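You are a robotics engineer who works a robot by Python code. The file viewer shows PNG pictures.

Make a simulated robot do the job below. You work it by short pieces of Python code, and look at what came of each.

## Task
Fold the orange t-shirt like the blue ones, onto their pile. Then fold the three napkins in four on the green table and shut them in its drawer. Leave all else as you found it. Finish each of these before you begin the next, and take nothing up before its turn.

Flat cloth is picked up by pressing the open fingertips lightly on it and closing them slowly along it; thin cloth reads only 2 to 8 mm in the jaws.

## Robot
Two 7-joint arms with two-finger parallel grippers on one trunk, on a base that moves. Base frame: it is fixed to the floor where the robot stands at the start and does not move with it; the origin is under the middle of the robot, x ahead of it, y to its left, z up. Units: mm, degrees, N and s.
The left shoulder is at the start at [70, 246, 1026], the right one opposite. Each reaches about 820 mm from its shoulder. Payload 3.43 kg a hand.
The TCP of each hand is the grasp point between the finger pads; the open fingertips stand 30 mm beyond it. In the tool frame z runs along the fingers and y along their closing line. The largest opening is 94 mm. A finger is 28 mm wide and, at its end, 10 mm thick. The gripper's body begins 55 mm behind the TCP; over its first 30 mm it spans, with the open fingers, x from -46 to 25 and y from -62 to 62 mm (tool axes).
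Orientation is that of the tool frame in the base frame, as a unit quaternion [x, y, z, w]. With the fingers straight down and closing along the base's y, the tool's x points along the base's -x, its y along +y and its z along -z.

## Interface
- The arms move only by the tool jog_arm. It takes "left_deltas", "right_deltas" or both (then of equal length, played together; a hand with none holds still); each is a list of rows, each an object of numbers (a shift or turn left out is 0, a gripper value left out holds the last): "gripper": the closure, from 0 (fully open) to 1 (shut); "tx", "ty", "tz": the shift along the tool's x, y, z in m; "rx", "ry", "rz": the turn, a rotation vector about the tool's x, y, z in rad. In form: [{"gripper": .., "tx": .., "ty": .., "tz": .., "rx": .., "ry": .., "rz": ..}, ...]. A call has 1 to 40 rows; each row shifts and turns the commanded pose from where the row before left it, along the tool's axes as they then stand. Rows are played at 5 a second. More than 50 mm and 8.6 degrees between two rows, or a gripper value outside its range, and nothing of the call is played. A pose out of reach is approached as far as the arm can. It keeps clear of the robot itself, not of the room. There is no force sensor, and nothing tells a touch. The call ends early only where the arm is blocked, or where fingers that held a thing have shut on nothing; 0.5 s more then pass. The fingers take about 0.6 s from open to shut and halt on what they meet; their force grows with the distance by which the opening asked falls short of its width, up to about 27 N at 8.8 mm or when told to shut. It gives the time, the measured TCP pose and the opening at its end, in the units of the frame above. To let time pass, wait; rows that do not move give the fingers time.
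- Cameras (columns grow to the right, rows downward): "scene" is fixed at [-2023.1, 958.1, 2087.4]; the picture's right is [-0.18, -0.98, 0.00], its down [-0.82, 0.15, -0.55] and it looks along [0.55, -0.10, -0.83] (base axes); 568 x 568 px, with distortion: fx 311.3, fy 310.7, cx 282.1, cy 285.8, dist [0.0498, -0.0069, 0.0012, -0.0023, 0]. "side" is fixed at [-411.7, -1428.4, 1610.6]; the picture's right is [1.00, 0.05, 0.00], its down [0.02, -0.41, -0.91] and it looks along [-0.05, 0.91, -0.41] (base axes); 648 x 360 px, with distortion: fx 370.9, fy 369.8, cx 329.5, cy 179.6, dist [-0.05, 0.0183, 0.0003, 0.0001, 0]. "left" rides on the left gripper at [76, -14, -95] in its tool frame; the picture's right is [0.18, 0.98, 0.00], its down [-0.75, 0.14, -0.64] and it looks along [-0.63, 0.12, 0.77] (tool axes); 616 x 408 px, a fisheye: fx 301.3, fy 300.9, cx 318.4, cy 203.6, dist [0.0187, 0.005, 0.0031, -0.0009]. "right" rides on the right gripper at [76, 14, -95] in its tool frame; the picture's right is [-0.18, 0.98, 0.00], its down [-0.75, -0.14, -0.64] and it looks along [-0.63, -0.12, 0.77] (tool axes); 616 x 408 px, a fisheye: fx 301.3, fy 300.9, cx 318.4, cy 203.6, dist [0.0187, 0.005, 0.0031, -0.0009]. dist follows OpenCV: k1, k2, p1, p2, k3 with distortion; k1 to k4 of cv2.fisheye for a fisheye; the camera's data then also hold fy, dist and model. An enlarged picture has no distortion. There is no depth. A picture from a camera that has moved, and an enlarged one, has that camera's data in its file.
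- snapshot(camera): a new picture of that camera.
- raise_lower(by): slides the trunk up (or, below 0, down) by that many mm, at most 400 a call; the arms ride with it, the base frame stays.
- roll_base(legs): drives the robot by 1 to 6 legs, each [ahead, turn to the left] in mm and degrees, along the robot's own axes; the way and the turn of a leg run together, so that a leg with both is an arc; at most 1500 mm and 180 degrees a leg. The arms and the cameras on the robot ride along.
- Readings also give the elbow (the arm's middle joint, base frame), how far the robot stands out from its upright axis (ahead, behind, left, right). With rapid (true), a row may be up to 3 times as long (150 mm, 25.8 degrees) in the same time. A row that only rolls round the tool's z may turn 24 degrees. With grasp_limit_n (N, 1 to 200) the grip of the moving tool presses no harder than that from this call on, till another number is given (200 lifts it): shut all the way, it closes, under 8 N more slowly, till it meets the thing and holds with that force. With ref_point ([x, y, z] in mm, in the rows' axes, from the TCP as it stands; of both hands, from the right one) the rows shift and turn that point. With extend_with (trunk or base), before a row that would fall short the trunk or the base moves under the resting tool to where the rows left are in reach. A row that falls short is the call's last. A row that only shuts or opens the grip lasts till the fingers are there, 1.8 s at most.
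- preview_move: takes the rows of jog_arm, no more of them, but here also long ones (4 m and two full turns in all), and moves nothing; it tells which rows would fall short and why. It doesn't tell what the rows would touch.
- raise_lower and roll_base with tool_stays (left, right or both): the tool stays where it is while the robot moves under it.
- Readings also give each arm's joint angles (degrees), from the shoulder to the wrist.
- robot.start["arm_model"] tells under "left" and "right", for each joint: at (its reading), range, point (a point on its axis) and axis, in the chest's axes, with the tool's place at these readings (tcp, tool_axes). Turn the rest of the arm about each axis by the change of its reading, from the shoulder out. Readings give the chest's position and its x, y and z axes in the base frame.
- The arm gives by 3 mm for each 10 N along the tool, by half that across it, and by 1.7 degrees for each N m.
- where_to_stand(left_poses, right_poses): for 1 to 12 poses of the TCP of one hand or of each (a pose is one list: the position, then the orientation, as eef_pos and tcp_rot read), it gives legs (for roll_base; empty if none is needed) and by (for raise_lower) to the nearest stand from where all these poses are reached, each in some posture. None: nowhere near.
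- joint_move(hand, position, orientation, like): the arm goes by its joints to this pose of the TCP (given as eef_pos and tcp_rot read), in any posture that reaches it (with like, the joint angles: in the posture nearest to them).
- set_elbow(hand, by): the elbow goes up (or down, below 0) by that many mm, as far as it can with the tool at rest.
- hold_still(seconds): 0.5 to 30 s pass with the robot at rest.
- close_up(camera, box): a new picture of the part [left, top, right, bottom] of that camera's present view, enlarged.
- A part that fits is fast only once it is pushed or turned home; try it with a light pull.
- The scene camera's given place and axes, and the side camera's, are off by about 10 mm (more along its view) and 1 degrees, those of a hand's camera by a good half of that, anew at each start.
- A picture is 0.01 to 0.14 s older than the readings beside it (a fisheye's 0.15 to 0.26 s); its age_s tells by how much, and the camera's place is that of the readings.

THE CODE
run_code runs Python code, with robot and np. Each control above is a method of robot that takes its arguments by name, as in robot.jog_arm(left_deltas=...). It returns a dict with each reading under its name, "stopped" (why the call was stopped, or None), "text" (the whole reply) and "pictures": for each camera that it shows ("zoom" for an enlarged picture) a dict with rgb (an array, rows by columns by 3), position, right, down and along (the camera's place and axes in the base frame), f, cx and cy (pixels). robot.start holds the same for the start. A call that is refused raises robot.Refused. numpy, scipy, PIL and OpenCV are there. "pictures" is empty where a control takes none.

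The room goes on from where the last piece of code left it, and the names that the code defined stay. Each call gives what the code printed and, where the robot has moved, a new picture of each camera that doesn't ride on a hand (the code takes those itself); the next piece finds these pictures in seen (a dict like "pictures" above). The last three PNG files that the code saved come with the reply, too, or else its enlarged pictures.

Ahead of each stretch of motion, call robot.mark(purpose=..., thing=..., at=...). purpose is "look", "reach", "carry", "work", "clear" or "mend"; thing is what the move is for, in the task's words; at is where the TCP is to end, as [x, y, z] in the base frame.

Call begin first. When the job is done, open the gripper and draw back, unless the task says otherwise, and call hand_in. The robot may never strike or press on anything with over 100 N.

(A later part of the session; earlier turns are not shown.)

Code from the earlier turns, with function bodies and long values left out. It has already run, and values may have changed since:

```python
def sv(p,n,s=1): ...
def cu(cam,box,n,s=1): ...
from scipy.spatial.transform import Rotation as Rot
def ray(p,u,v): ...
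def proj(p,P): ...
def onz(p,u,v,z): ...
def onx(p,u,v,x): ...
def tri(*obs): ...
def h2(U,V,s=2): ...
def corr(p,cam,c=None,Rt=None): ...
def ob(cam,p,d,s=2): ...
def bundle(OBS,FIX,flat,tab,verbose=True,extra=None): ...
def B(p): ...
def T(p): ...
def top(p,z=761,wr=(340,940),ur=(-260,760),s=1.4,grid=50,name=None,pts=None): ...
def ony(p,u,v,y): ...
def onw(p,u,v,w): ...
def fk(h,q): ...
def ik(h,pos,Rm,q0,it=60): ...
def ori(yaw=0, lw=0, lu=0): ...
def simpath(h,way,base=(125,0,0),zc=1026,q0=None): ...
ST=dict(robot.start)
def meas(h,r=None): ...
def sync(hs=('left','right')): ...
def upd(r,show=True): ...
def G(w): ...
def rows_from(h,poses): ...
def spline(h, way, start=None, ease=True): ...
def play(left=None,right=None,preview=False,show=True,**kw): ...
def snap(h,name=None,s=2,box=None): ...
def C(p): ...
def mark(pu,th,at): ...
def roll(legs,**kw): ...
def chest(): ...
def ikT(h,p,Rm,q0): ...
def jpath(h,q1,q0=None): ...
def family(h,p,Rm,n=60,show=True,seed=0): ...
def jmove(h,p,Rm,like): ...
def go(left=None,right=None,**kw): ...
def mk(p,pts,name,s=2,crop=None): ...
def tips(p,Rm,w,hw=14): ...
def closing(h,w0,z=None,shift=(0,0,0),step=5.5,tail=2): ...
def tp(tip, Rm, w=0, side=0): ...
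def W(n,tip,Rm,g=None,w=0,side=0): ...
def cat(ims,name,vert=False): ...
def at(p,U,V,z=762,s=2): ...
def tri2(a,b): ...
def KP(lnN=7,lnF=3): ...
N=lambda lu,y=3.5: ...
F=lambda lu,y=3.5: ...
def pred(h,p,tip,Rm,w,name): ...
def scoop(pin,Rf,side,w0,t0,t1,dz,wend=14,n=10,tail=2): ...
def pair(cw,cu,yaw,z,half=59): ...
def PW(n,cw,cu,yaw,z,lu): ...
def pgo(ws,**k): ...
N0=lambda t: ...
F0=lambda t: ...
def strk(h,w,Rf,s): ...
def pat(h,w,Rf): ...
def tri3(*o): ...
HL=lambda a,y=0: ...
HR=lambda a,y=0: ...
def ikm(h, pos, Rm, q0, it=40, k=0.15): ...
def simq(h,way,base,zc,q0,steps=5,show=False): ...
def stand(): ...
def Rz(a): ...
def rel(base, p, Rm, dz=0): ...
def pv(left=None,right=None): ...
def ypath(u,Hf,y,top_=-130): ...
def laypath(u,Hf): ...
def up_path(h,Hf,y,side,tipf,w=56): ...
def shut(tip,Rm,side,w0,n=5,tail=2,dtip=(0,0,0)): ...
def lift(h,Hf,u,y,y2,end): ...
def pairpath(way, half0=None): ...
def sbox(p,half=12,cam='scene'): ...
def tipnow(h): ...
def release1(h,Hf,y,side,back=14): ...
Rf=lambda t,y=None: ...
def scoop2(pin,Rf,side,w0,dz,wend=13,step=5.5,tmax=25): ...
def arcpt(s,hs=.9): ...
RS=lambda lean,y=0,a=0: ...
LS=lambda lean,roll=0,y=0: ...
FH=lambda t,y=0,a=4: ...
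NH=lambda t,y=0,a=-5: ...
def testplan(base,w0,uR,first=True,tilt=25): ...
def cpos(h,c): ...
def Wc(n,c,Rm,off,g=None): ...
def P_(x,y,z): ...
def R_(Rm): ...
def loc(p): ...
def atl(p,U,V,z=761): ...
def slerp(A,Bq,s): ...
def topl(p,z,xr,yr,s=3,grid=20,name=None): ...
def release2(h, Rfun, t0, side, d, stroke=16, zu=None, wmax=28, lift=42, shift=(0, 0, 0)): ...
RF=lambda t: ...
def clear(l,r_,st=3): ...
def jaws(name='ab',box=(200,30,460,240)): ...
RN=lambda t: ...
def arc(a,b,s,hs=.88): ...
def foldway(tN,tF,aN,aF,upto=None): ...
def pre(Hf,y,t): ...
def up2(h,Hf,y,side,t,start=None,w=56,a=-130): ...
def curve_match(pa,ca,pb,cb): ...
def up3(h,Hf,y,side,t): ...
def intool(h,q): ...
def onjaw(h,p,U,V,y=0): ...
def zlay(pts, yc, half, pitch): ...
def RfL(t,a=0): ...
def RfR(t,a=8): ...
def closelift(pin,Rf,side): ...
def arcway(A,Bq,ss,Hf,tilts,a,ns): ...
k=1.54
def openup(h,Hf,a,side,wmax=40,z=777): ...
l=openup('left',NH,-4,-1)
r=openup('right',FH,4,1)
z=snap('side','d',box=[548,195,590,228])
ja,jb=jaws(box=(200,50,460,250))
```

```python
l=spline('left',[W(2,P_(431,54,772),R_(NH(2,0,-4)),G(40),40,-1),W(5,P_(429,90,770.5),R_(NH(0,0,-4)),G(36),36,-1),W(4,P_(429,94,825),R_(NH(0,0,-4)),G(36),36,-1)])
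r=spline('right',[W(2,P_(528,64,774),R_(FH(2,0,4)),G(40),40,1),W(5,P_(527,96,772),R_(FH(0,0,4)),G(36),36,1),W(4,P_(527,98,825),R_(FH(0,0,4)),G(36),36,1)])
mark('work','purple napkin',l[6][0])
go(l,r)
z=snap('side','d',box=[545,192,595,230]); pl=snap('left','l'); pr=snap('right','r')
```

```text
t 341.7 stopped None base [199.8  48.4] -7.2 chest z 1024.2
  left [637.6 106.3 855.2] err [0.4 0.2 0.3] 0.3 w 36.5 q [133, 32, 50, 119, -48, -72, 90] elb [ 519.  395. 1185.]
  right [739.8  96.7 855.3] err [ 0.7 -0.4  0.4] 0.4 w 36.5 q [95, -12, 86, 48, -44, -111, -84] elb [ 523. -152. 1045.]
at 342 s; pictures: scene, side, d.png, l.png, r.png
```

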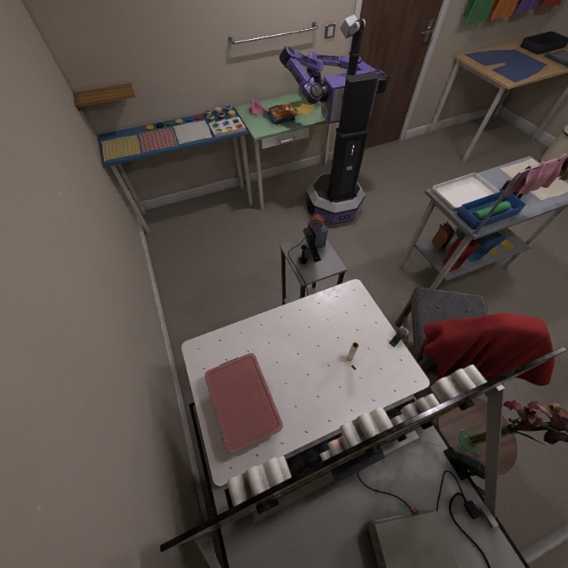

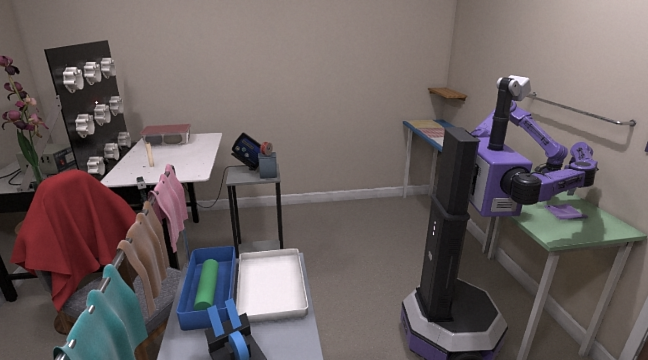

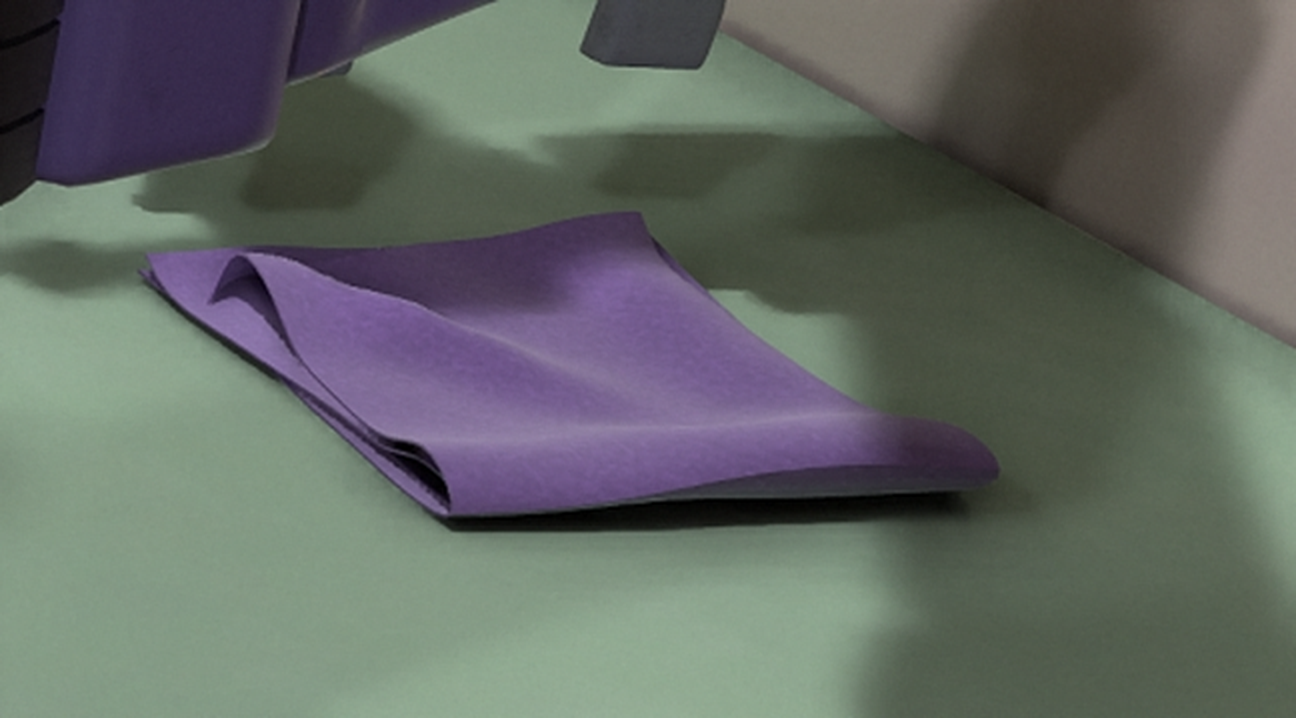

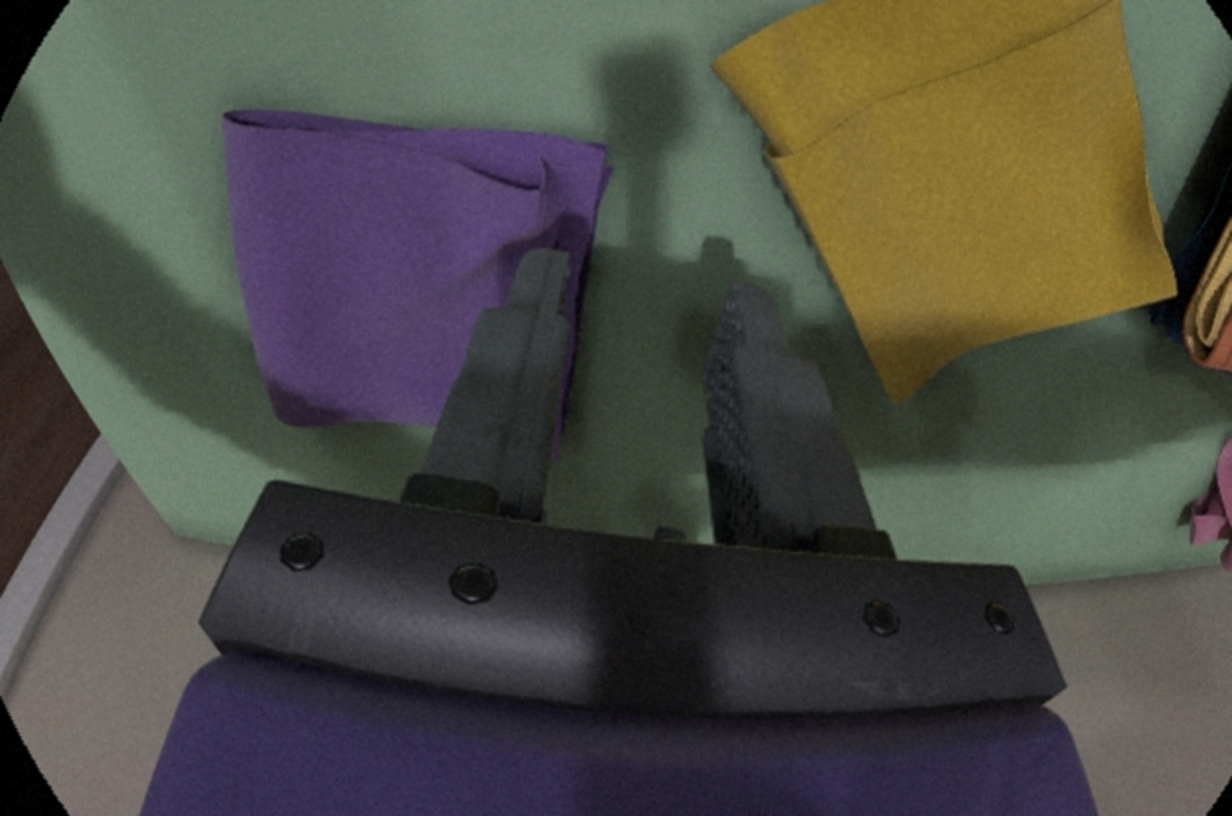

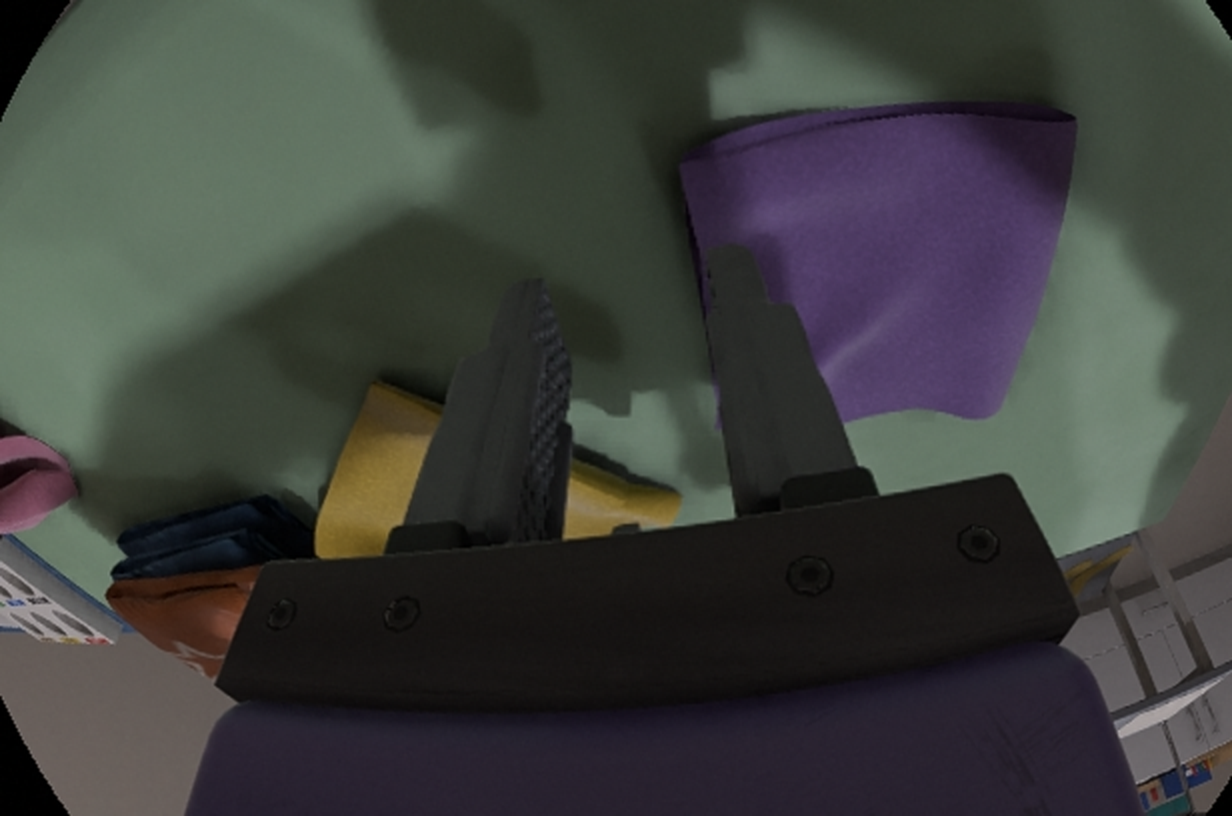

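```python
P1=(pl,pr)
print([at(pl,*x,764).round(0) for x in((223,114),(607,146),(283,424))],[at(pr,*x,770).round(0) for x in((680,163),(1076,119))])
zs=snap('scene','s',box=[246,96,268,118]); a=snap('left','l',box=[560,180,616,300]); b=snap('right','r',box=[0,190,70,290])
```

```text
[array([603., -39., 764.]), array([619.,  93., 764.]), array([754., -62., 764.])] [array([750.,  78., 770.]), array([737., -60., 770.])]
at 342 s; pictures: s.png, l.png, r.png
```

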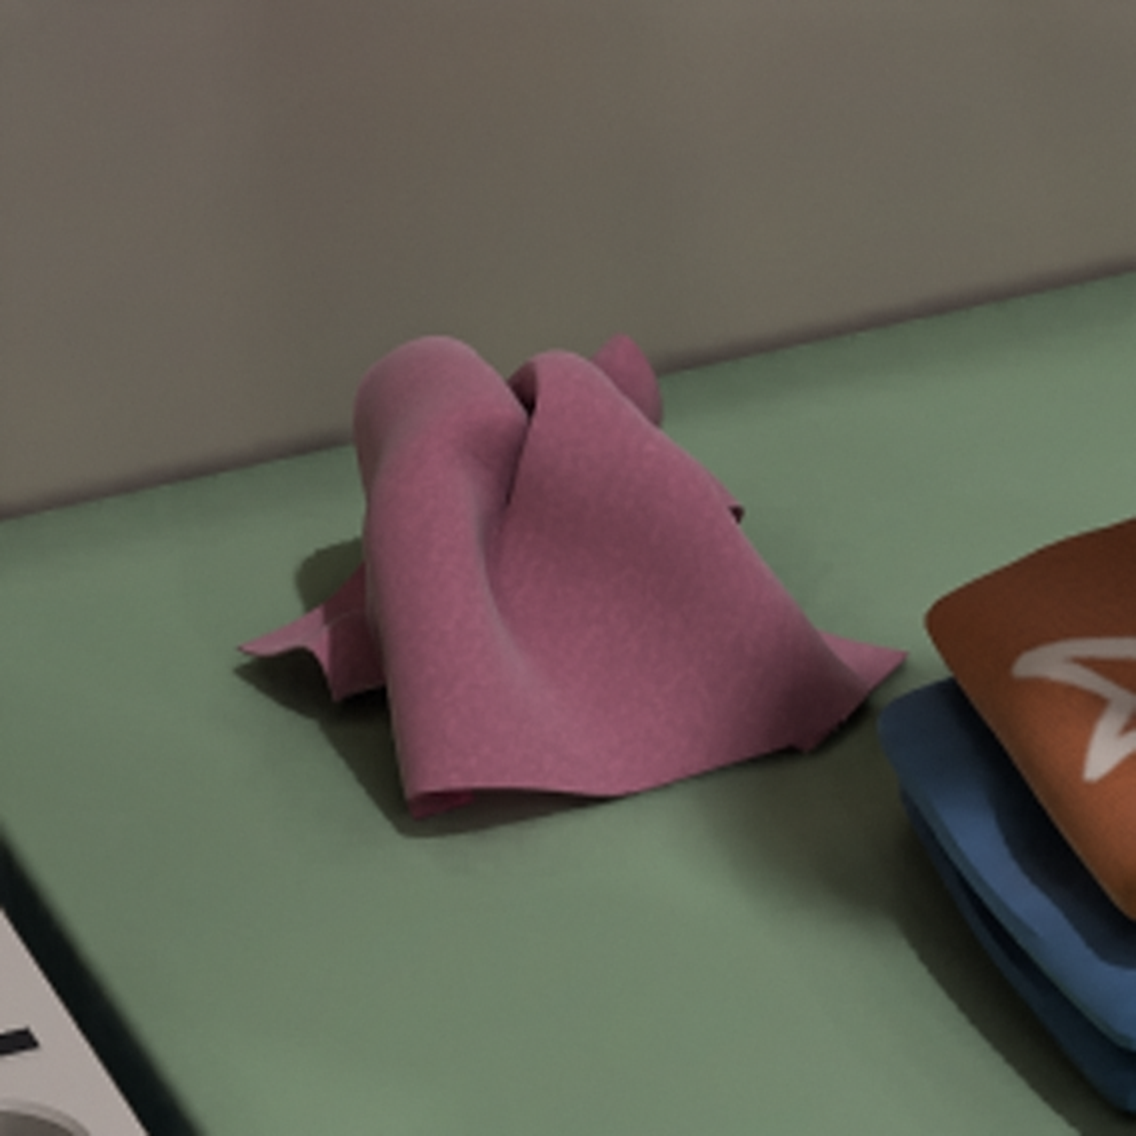

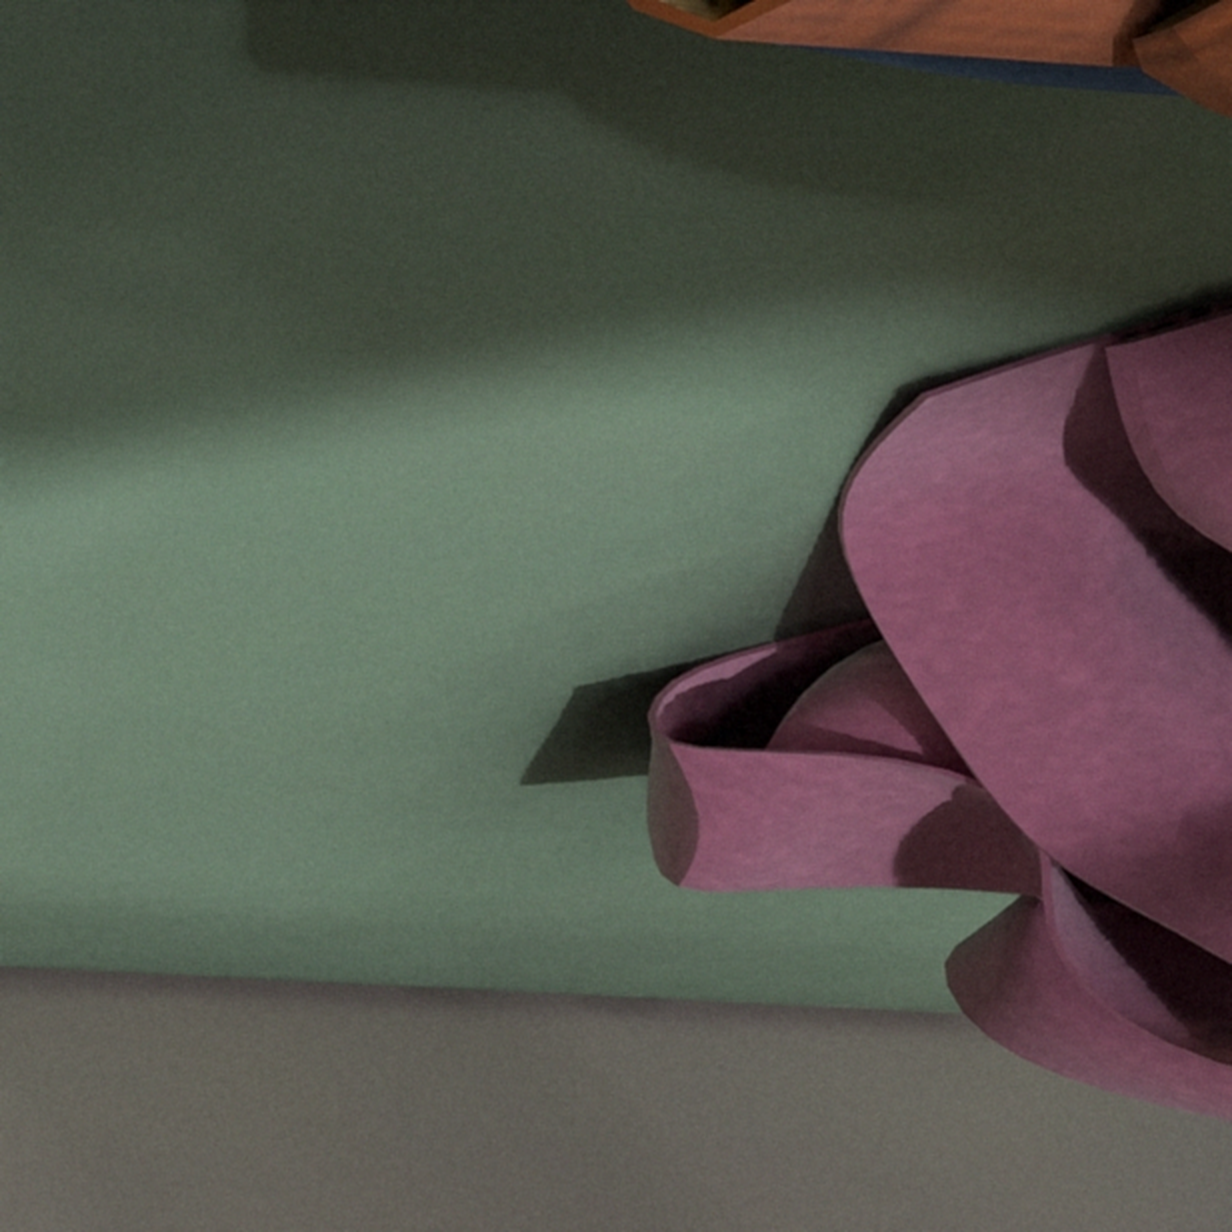

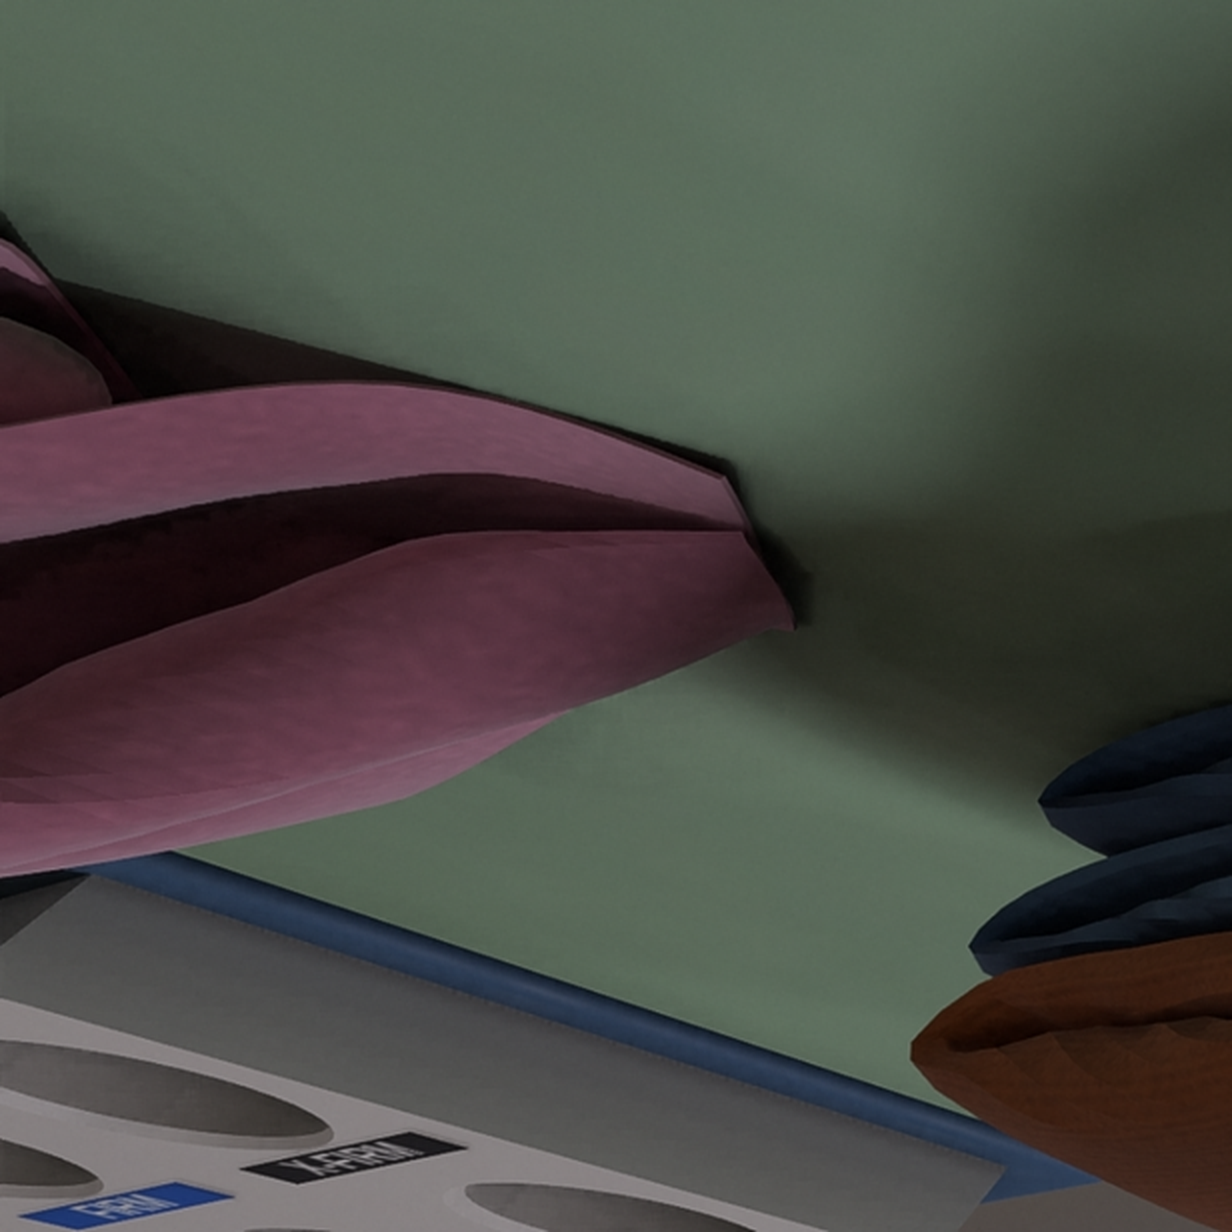

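```python
l=spline('left',[W(4,[640,150,885],ori(-5,-6),G(36)),W(6,[690,330,915],ori(0,-8,-3),G(36)),W(7,[748,500,895],ori(5,-8,-5),G(36))])
r=spline('right',[W(4,P_(520,60,865),R_(ori(170,2,-6)),G(36)),W(7,P_(470,-70,925),R_(ori(132,0,-32)),G(40)),W(8,P_(410,-165,960),R_(RS(66)),G(44))])
play(l,r,preview=True); print(clear(l,r))
for h,x in(('left',l),('right',r)): simq(h,[(q[0],q[1]) for q in x[3::3]+[x[-1]]],stand(),1025,ST[h+'_joint angles'],3,True)
```

```text
left_deltas 19 rows, max 36.4 1.0
right_deltas 19 rows, max 25.3 6.7
every row is in reach
[111, 151, 271, 432, 581, 708, 750, 750]
left [637. 150. 915.] err 0.0 [132.  47.  60. 123. -44. -92.  96.] marg 21.0 4 elbow [ 492.  457. 1159.] wrist [ 617.  150. 1104.]
left [655. 231. 936.] err 0.2 [ 133.   63.   62.  123.  -43. -105.   94.] marg 21.0 4 elbow [ 455.  511. 1121.] wrist [ 632.  226. 1124.]
left [686. 328. 945.] err 0.1 [ 131.   75.   64.  117.  -44. -116.   86.] marg 27.0 4 elbow [ 417.  545. 1080.] wrist [ 659.  318. 1133.]
left [715. 417. 938.] err 0.1 [ 128.   82.   66.  107.  -49. -118.   74.] marg 37.0 4 elbow [ 397.  556. 1058.] wrist [ 689.  404. 1126.]
left [740. 487. 927.] err 0.0 [ 126.   82.   65.   96.  -53. -116.   62.] marg 44.0 1 elbow [ 395.  558. 1053.] wrist [ 714.  472. 1114.]
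left [744. 497. 925.] err 0.0 [ 125.   82.   65.   94.  -54. -115.   61.] marg 45.0 1 elbow [ 396.  557. 1053.] wrist [ 717.  481. 1112.]
right [724.  40. 895.] err 0.0 [  99.    7.   87.   72.  -43. -105.  -72.] marg 30.0 2 elbow [ 523. -247. 1071.] wrist [ 728.   19. 1084.]
right [698. -19. 922.] err 0.0 [100.  26.  90.  89. -41. -97. -62.] marg 49.0 2 elbow [ 493. -337. 1073.] wrist [ 702.  -76. 1104.]
right [665. -79. 945.] err 0.0 [100.  45.  93. 104. -40. -87. -53.] marg 40.0 4 elbow [ 435. -416. 1065.] wrist [ 658. -170. 1112.]
right [ 634. -127.  958.] err 0.0 [ 97.  61.  95. 112. -32. -81. -50.] marg 32.0 4 elbow [ 372. -462. 1048.] wrist [ 626. -250. 1103.]
right [ 601. -171.  968.] err 0.0 [ 93.  76.  96. 117. -19. -77. -50.] marg 27.0 4 elbow [ 303. -488. 1034.] wrist [ 592. -323. 1081.]
right [ 582. -194.  972.] err 0.0 [ 89.  86.  95. 121.  -9. -71. -51.] marg 23.0 4 elbow [ 251. -496. 1027.] wrist [ 561. -366. 1049.]
right [ 582. -194.  972.] err 0.0 [ 89.  86.  95. 121.  -9. -71. -51.] marg 23.0 4 elbow [ 251. -496. 1027.] wrist [ 561. -366. 1049.]
at 342 s; pictures: scene, side
```

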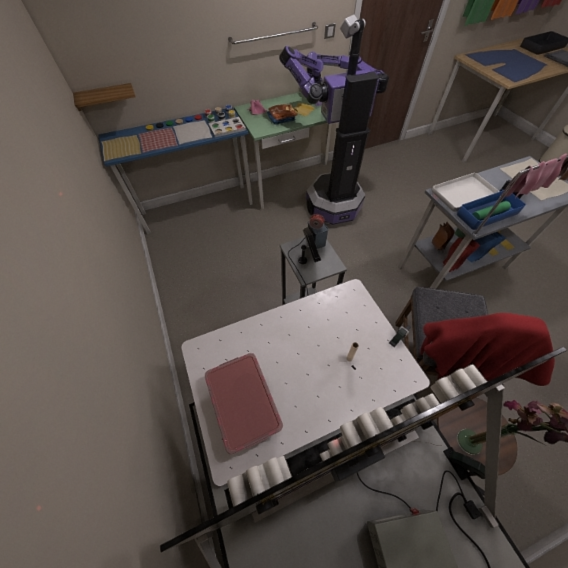

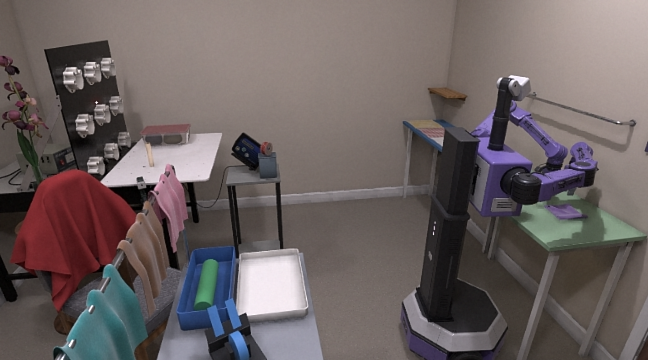

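```python
mark('reach','pink napkin',l[-1][0])
go(l,r)
pl=snap('left','l'); a=snap('left','r',box=[220,0,460,220]); t=top(pl,765,(660,880),(440,680),4,20,'ab')
```

```text
t 345.9 stopped None base [199.8  48.4] -7.2 chest z 1023.6
  left [744.8 497.2 924.6] err [ 1.  -0.2  0. ] 0.2 w 36.5 q [149, 80, 38, 94, -52, -109, 58] elb [ 393.  558. 1072.]
  right [ 583.4 -194.5  972.4] err [ 1.1 -0.6  0.2] 0.2 w 42.6 q [89, 86, 95, 120, -8, -71, -51] elb [ 251. -494. 1026.]
at 346 s; pictures: scene, side, l.png, r.png, ab.png
```

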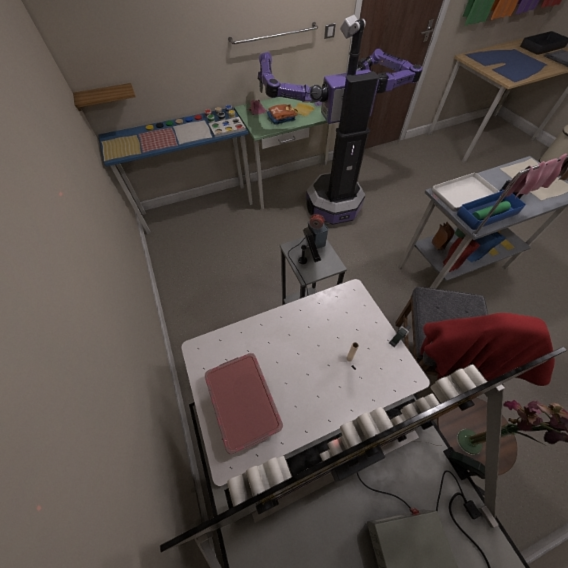

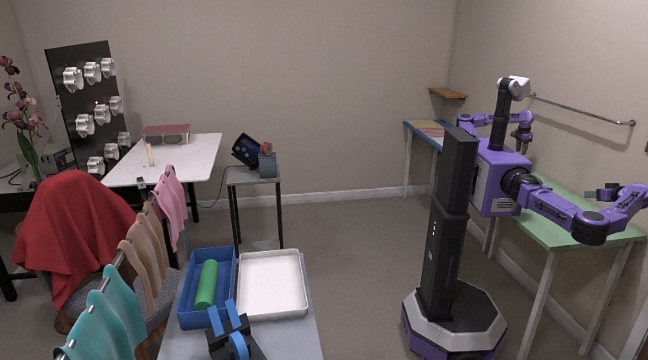

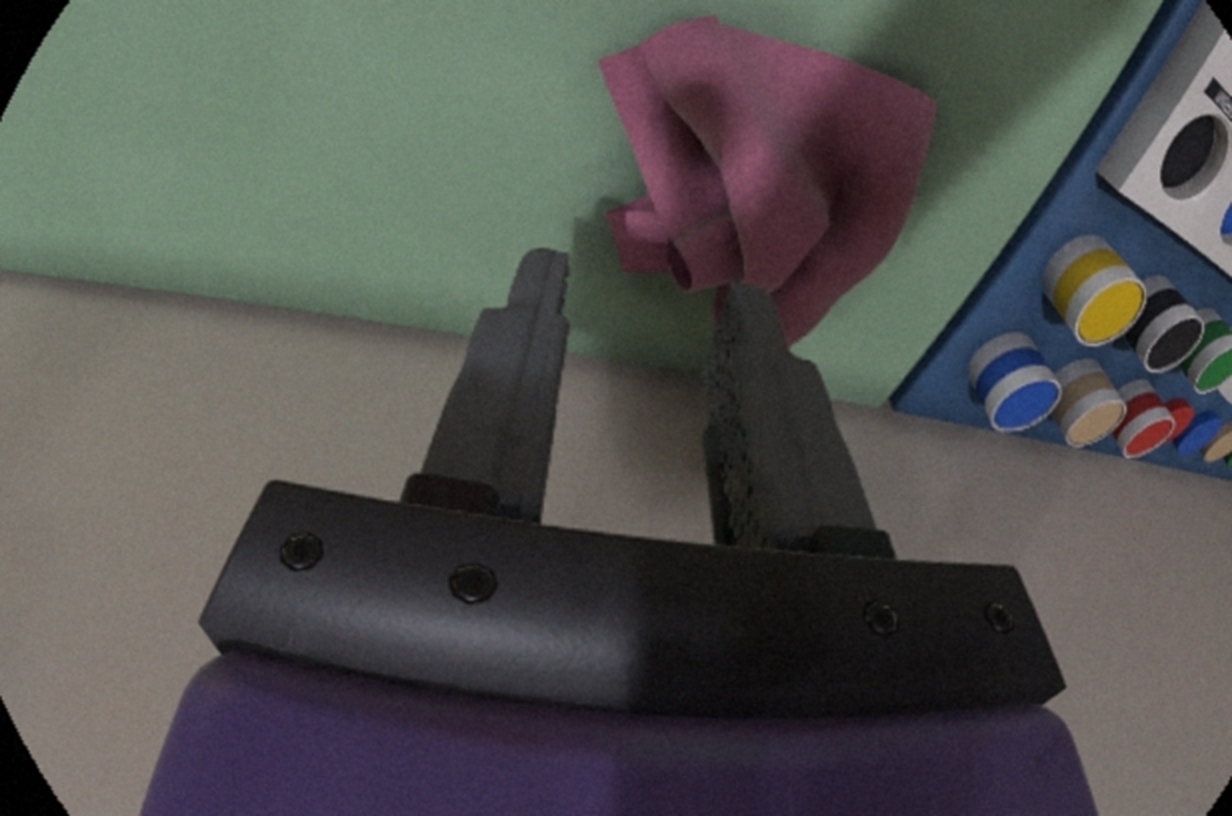

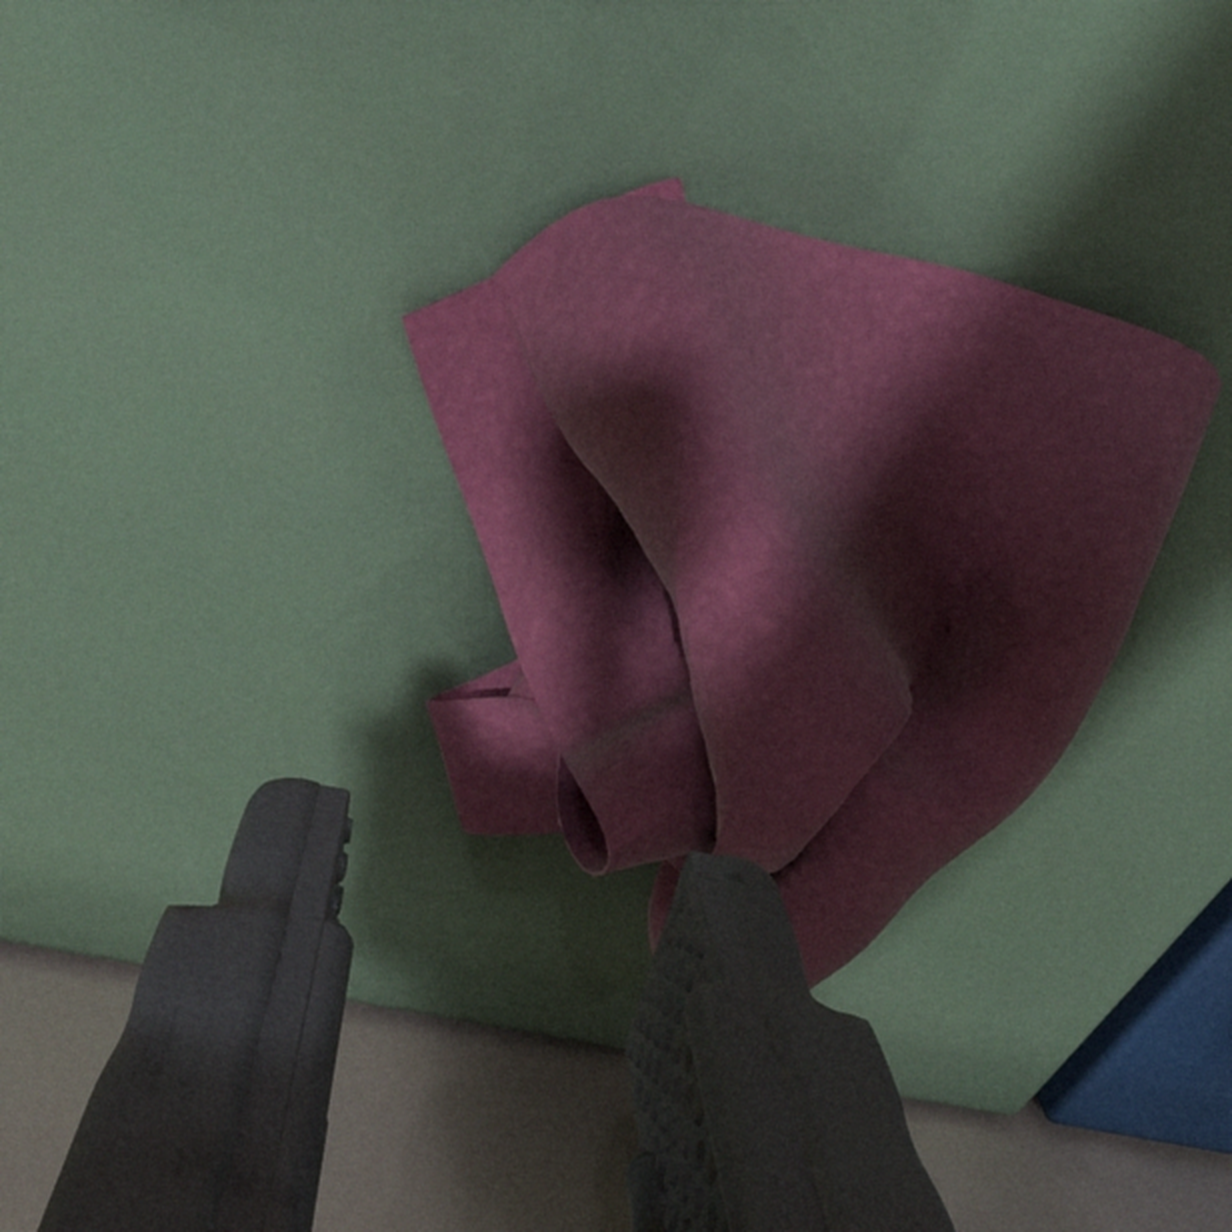

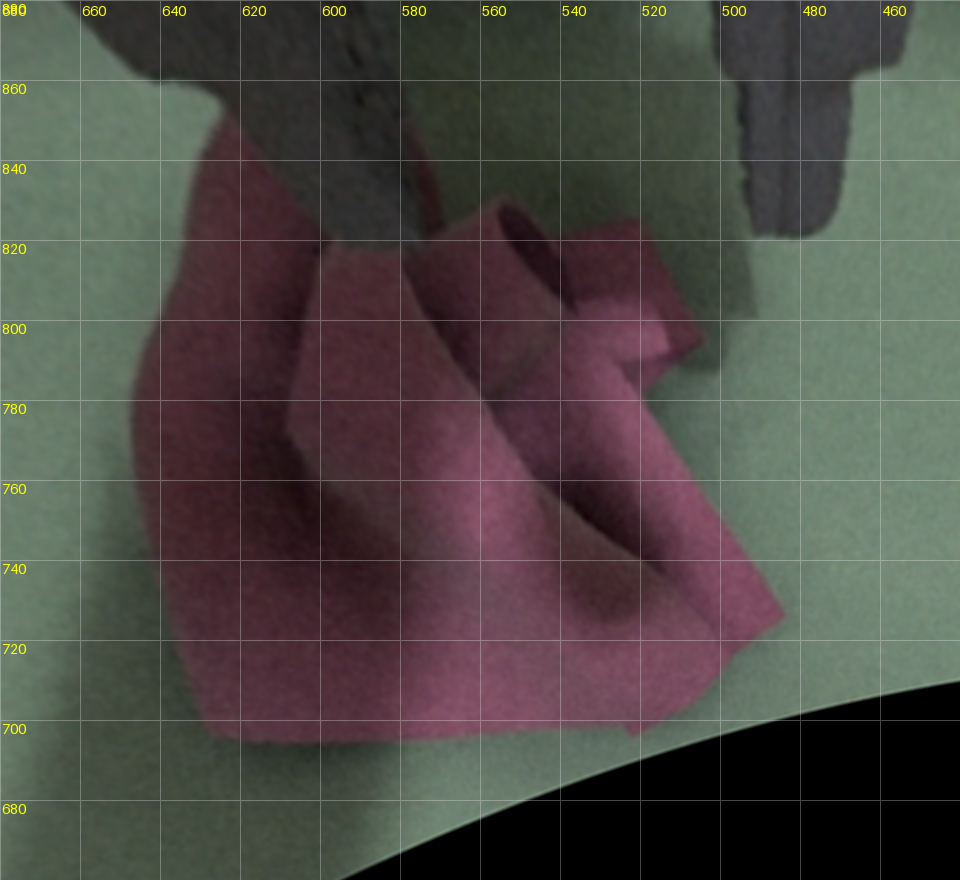

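```python
print('A',tri2((a,403,318),(b,724,476)))
eb=[(724,476),(600,430),(480,395),(380,383),(250,388),(110,404),(0,425)]
for q in curve_match(a,[(417,358),(432,400),(448,445),(463,487),(480,532),(500,595),(521,660)],b,eb): print(q)
print('upper tip',tri2((a,495,278),(b,745,531)))
ub=[(745,531),(600,531),(480,533),(400,545),(260,598),(60,668),(0,698)]
for q in curve_match(a,[(515,320),(532,372),(555,420),(580,460),(610,495),(640,540)],b,ub): print('up',q)
print('small tip',tri2((a,678,177),(b,795,628)))
a2=snap('left','l',box=[285,0,375,90])
```

```text
A (array([727.3, 482.7, 769. ]), [0.0, 0.0])
([732.7, 486.4, 768.2], 0.0)
([738.6, 490.5, 767.4], 0.1)
([745.3, 495.2, 767.1], 0.1)
([751.5, 499.6, 767.5], 0.1)
([757.7, 504.5, 769.8], 0.1)
([765.5, 510.4, 776.4], 0.1)
([772.5, 516.2, 785.6], 0.0)
upper tip (array([717.5, 495.9, 768.8]), [0.2, 0.2])
up ([722.0, 500.7, 771.0], 0.1)
up ([727.9, 505.2, 774.1], 0.0)
up ([733.2, 510.9, 776.7], 0.0)
up ([737.2, 516.5, 780.0], 0.0)
up ([739.4, 522.3, 785.3], 0.0)
up ([742.4, 528.0, 793.1], 0.1)
small tip (array([697.1, 520.2, 768.2]), [0.0, 0.0])
at 346 s; pictures: l.png
```

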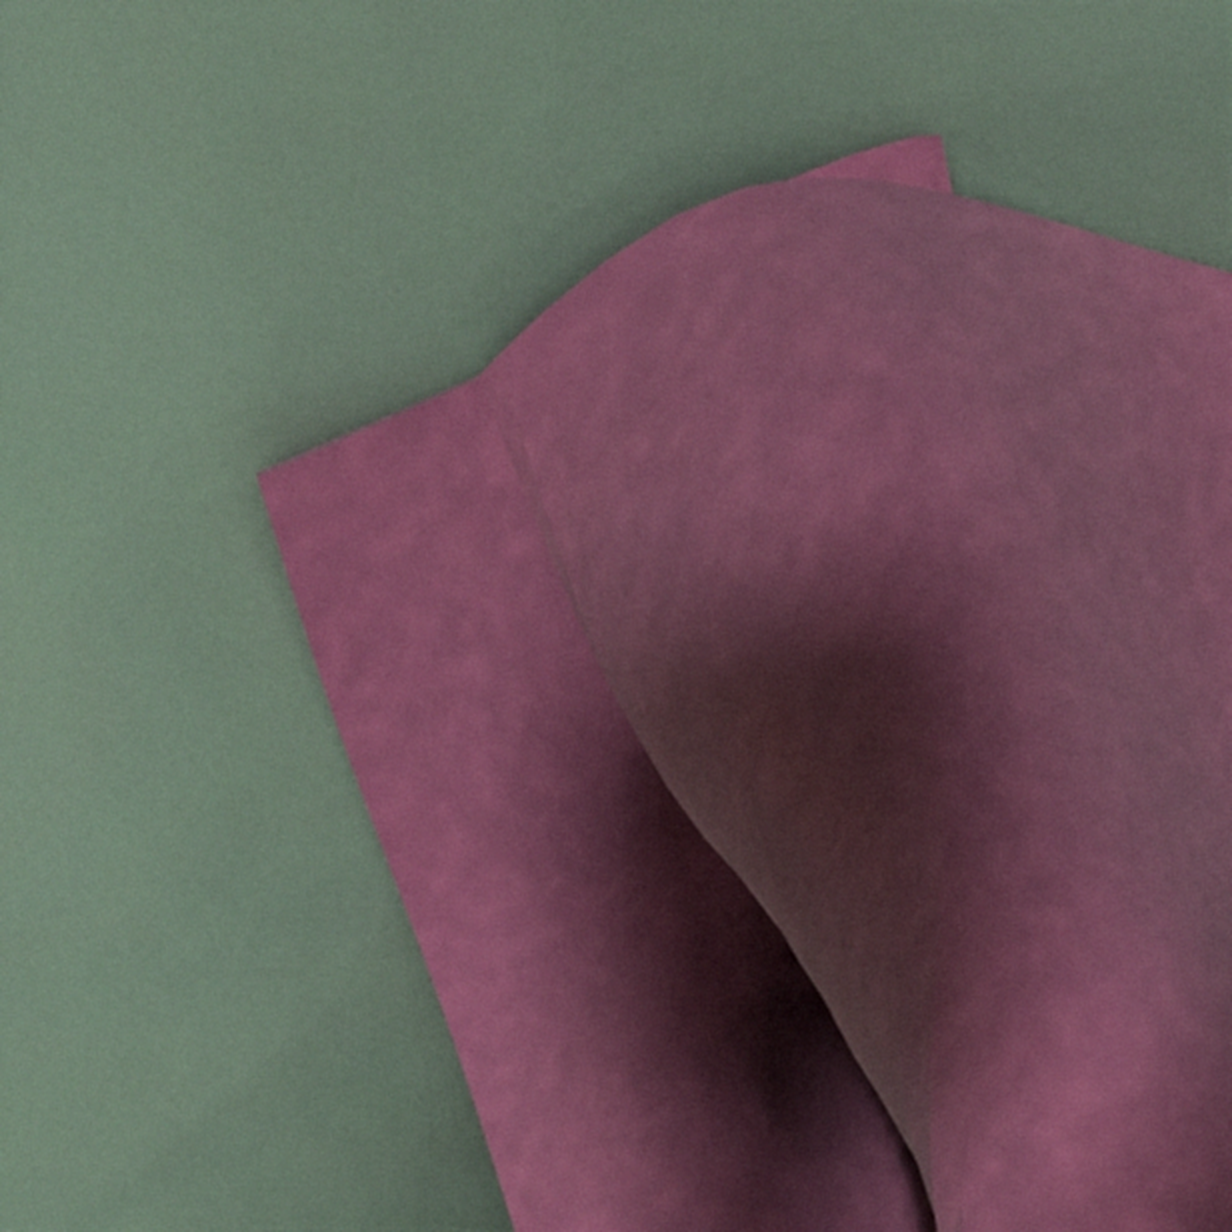

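```python
A0=np.array([726.5,484,0.]); e=np.array([.82,.572,0]); n=np.array([-.572,.82,0])
def RP(t,yaw): return Rz(yaw)@Rot.from_rotvec([np.radians(-t),0,0]).as_matrix()@ori(0)   # t>0: the tool +y finger is lower
for yaw in(125,118,110):
    pin=A0+e*28+n*(-.5)+[0,0,759]
    l=spline('left',[W(8,[748,490,880],ori(yaw*.55,-3,-2),G(38)),W(7,pin+[0,0,45],RP(1,yaw),G(38),38,-1),W(4,pin,RP(1,yaw),G(38),38,-1)])
    print(yaw); play(l,preview=True); simq('left',[(q[0],q[1]) for q in l[6::6]],stand(),1025,ST['left_joint angles'],6,True)
```

```text
125
left_deltas 19 rows, max 13.9 8.0
every row is in reach
left [746. 489. 913.] err 0.1 [ 127.   79.   59.   90.  -49. -115.  116.] marg 43.0 1 elbow [ 409.  551. 1063.] wrist [ 735.  480. 1102.]
left [736. 488. 859.] err 0.1 [ 137.   78.   40.   92.  -51. -103.  158.] marg 14.0 7 elbow [ 404.  553. 1066.] wrist [ 732.  484. 1049.]
left [734. 488. 789.] err 0.2 [144.  37. -14.  92. -14. -52. 132.] marg 26.0 1 elbow [ 478.  441. 1194.] wrist [731. 486. 979.]
118
left_deltas 19 rows, max 13.9 7.6
every row is in reach
left [746. 489. 913.] err 0.0 [ 129.   78.   57.   90.  -48. -114.  112.] marg 41.0 1 elbow [ 409.  551. 1065.] wrist [ 735.  480. 1102.]
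left [735. 490. 859.] err 0.1 [ 127.   80.   52.   92.  -52. -106.  153.] marg 19.0 7 elbow [ 402.  555. 1054.] wrist [ 731.  486. 1049.]
left [733. 490. 789.] err 0.2 [147.  64.   7.  92. -47. -73. 151.] marg 21.0 7 elbow [ 428.  528. 1120.] wrist [730. 489. 979.]
110
left_deltas 19 rows, max 13.9 7.1
every row is in reach
left [746. 489. 913.] err 0.0 [ 129.   78.   58.   90.  -48. -114.  108.] marg 41.0 1 elbow [ 409.  551. 1065.] wrist [ 735.  480. 1102.]
left [734. 492. 859.] err 0.1 [ 127.   81.   52.   92.  -52. -107.  146.] marg 26.0 7 elbow [ 401.  556. 1052.] wrist [ 730.  489. 1049.]
left [731. 493. 789.] err 0.2 [120.  80.  48.  92. -58. -93. 154.] marg 18.0 7 elbow [ 405.  555. 1044.] wrist [728. 492. 979.]
at 346 s; pictures: scene, side
```

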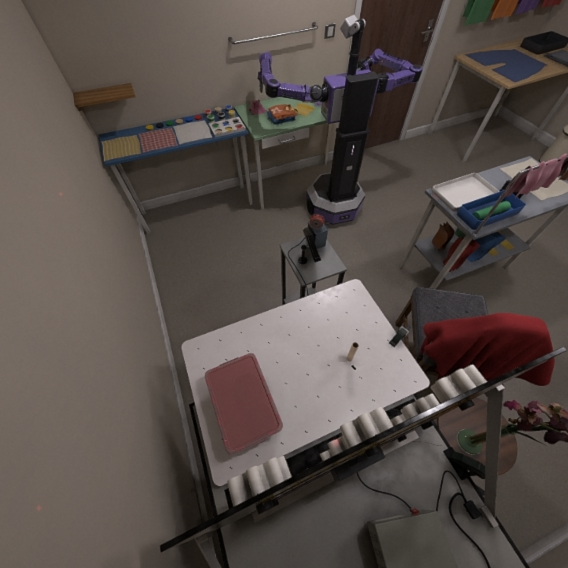

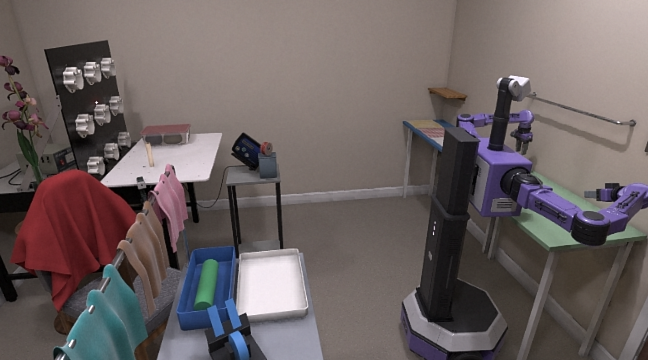

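```python
YP=124; pin=A0+e*28+n*(-.5)+[0,0,759]
l=spline('left',[W(8,[746,490,880],ori(68,-3,-2),G(38)),W(7,pin+[0,0,55],RP(1,YP),G(38),38,-1),W(4,pin+[0,0,14],RP(1,YP),G(38),38,-1)])
mark('reach','pink napkin',tp(pin,RP(1,YP),38,-1))
go(l)
a=snap('left','l',box=[220,50,440,250]); zs=snap('scene','s',box=[250,96,272,118]); pl=snap('left'); t=top(pl,762,(690,790),(450,550),8,10,'ab')
```

```text
t 350.2 stopped None base [199.8  48.4] -7.2 chest z 1024.5
  left [734.5 488.3 802.6] err [ 1.  -0.4 -0.1] 0.2 w 36.5 q [143, 74, 22, 93, -53, -87, 166] elb [ 413.  549. 1080.]
  right [ 583.4 -194.3  972.4] err [ 1.  -0.5  0.2] 0.2 w 42.6 q [89, 86, 95, 120, -8, -71, -51] elb [ 251. -494. 1027.]
at 350 s; pictures: scene, side, l.png, s.png, ab.png
```

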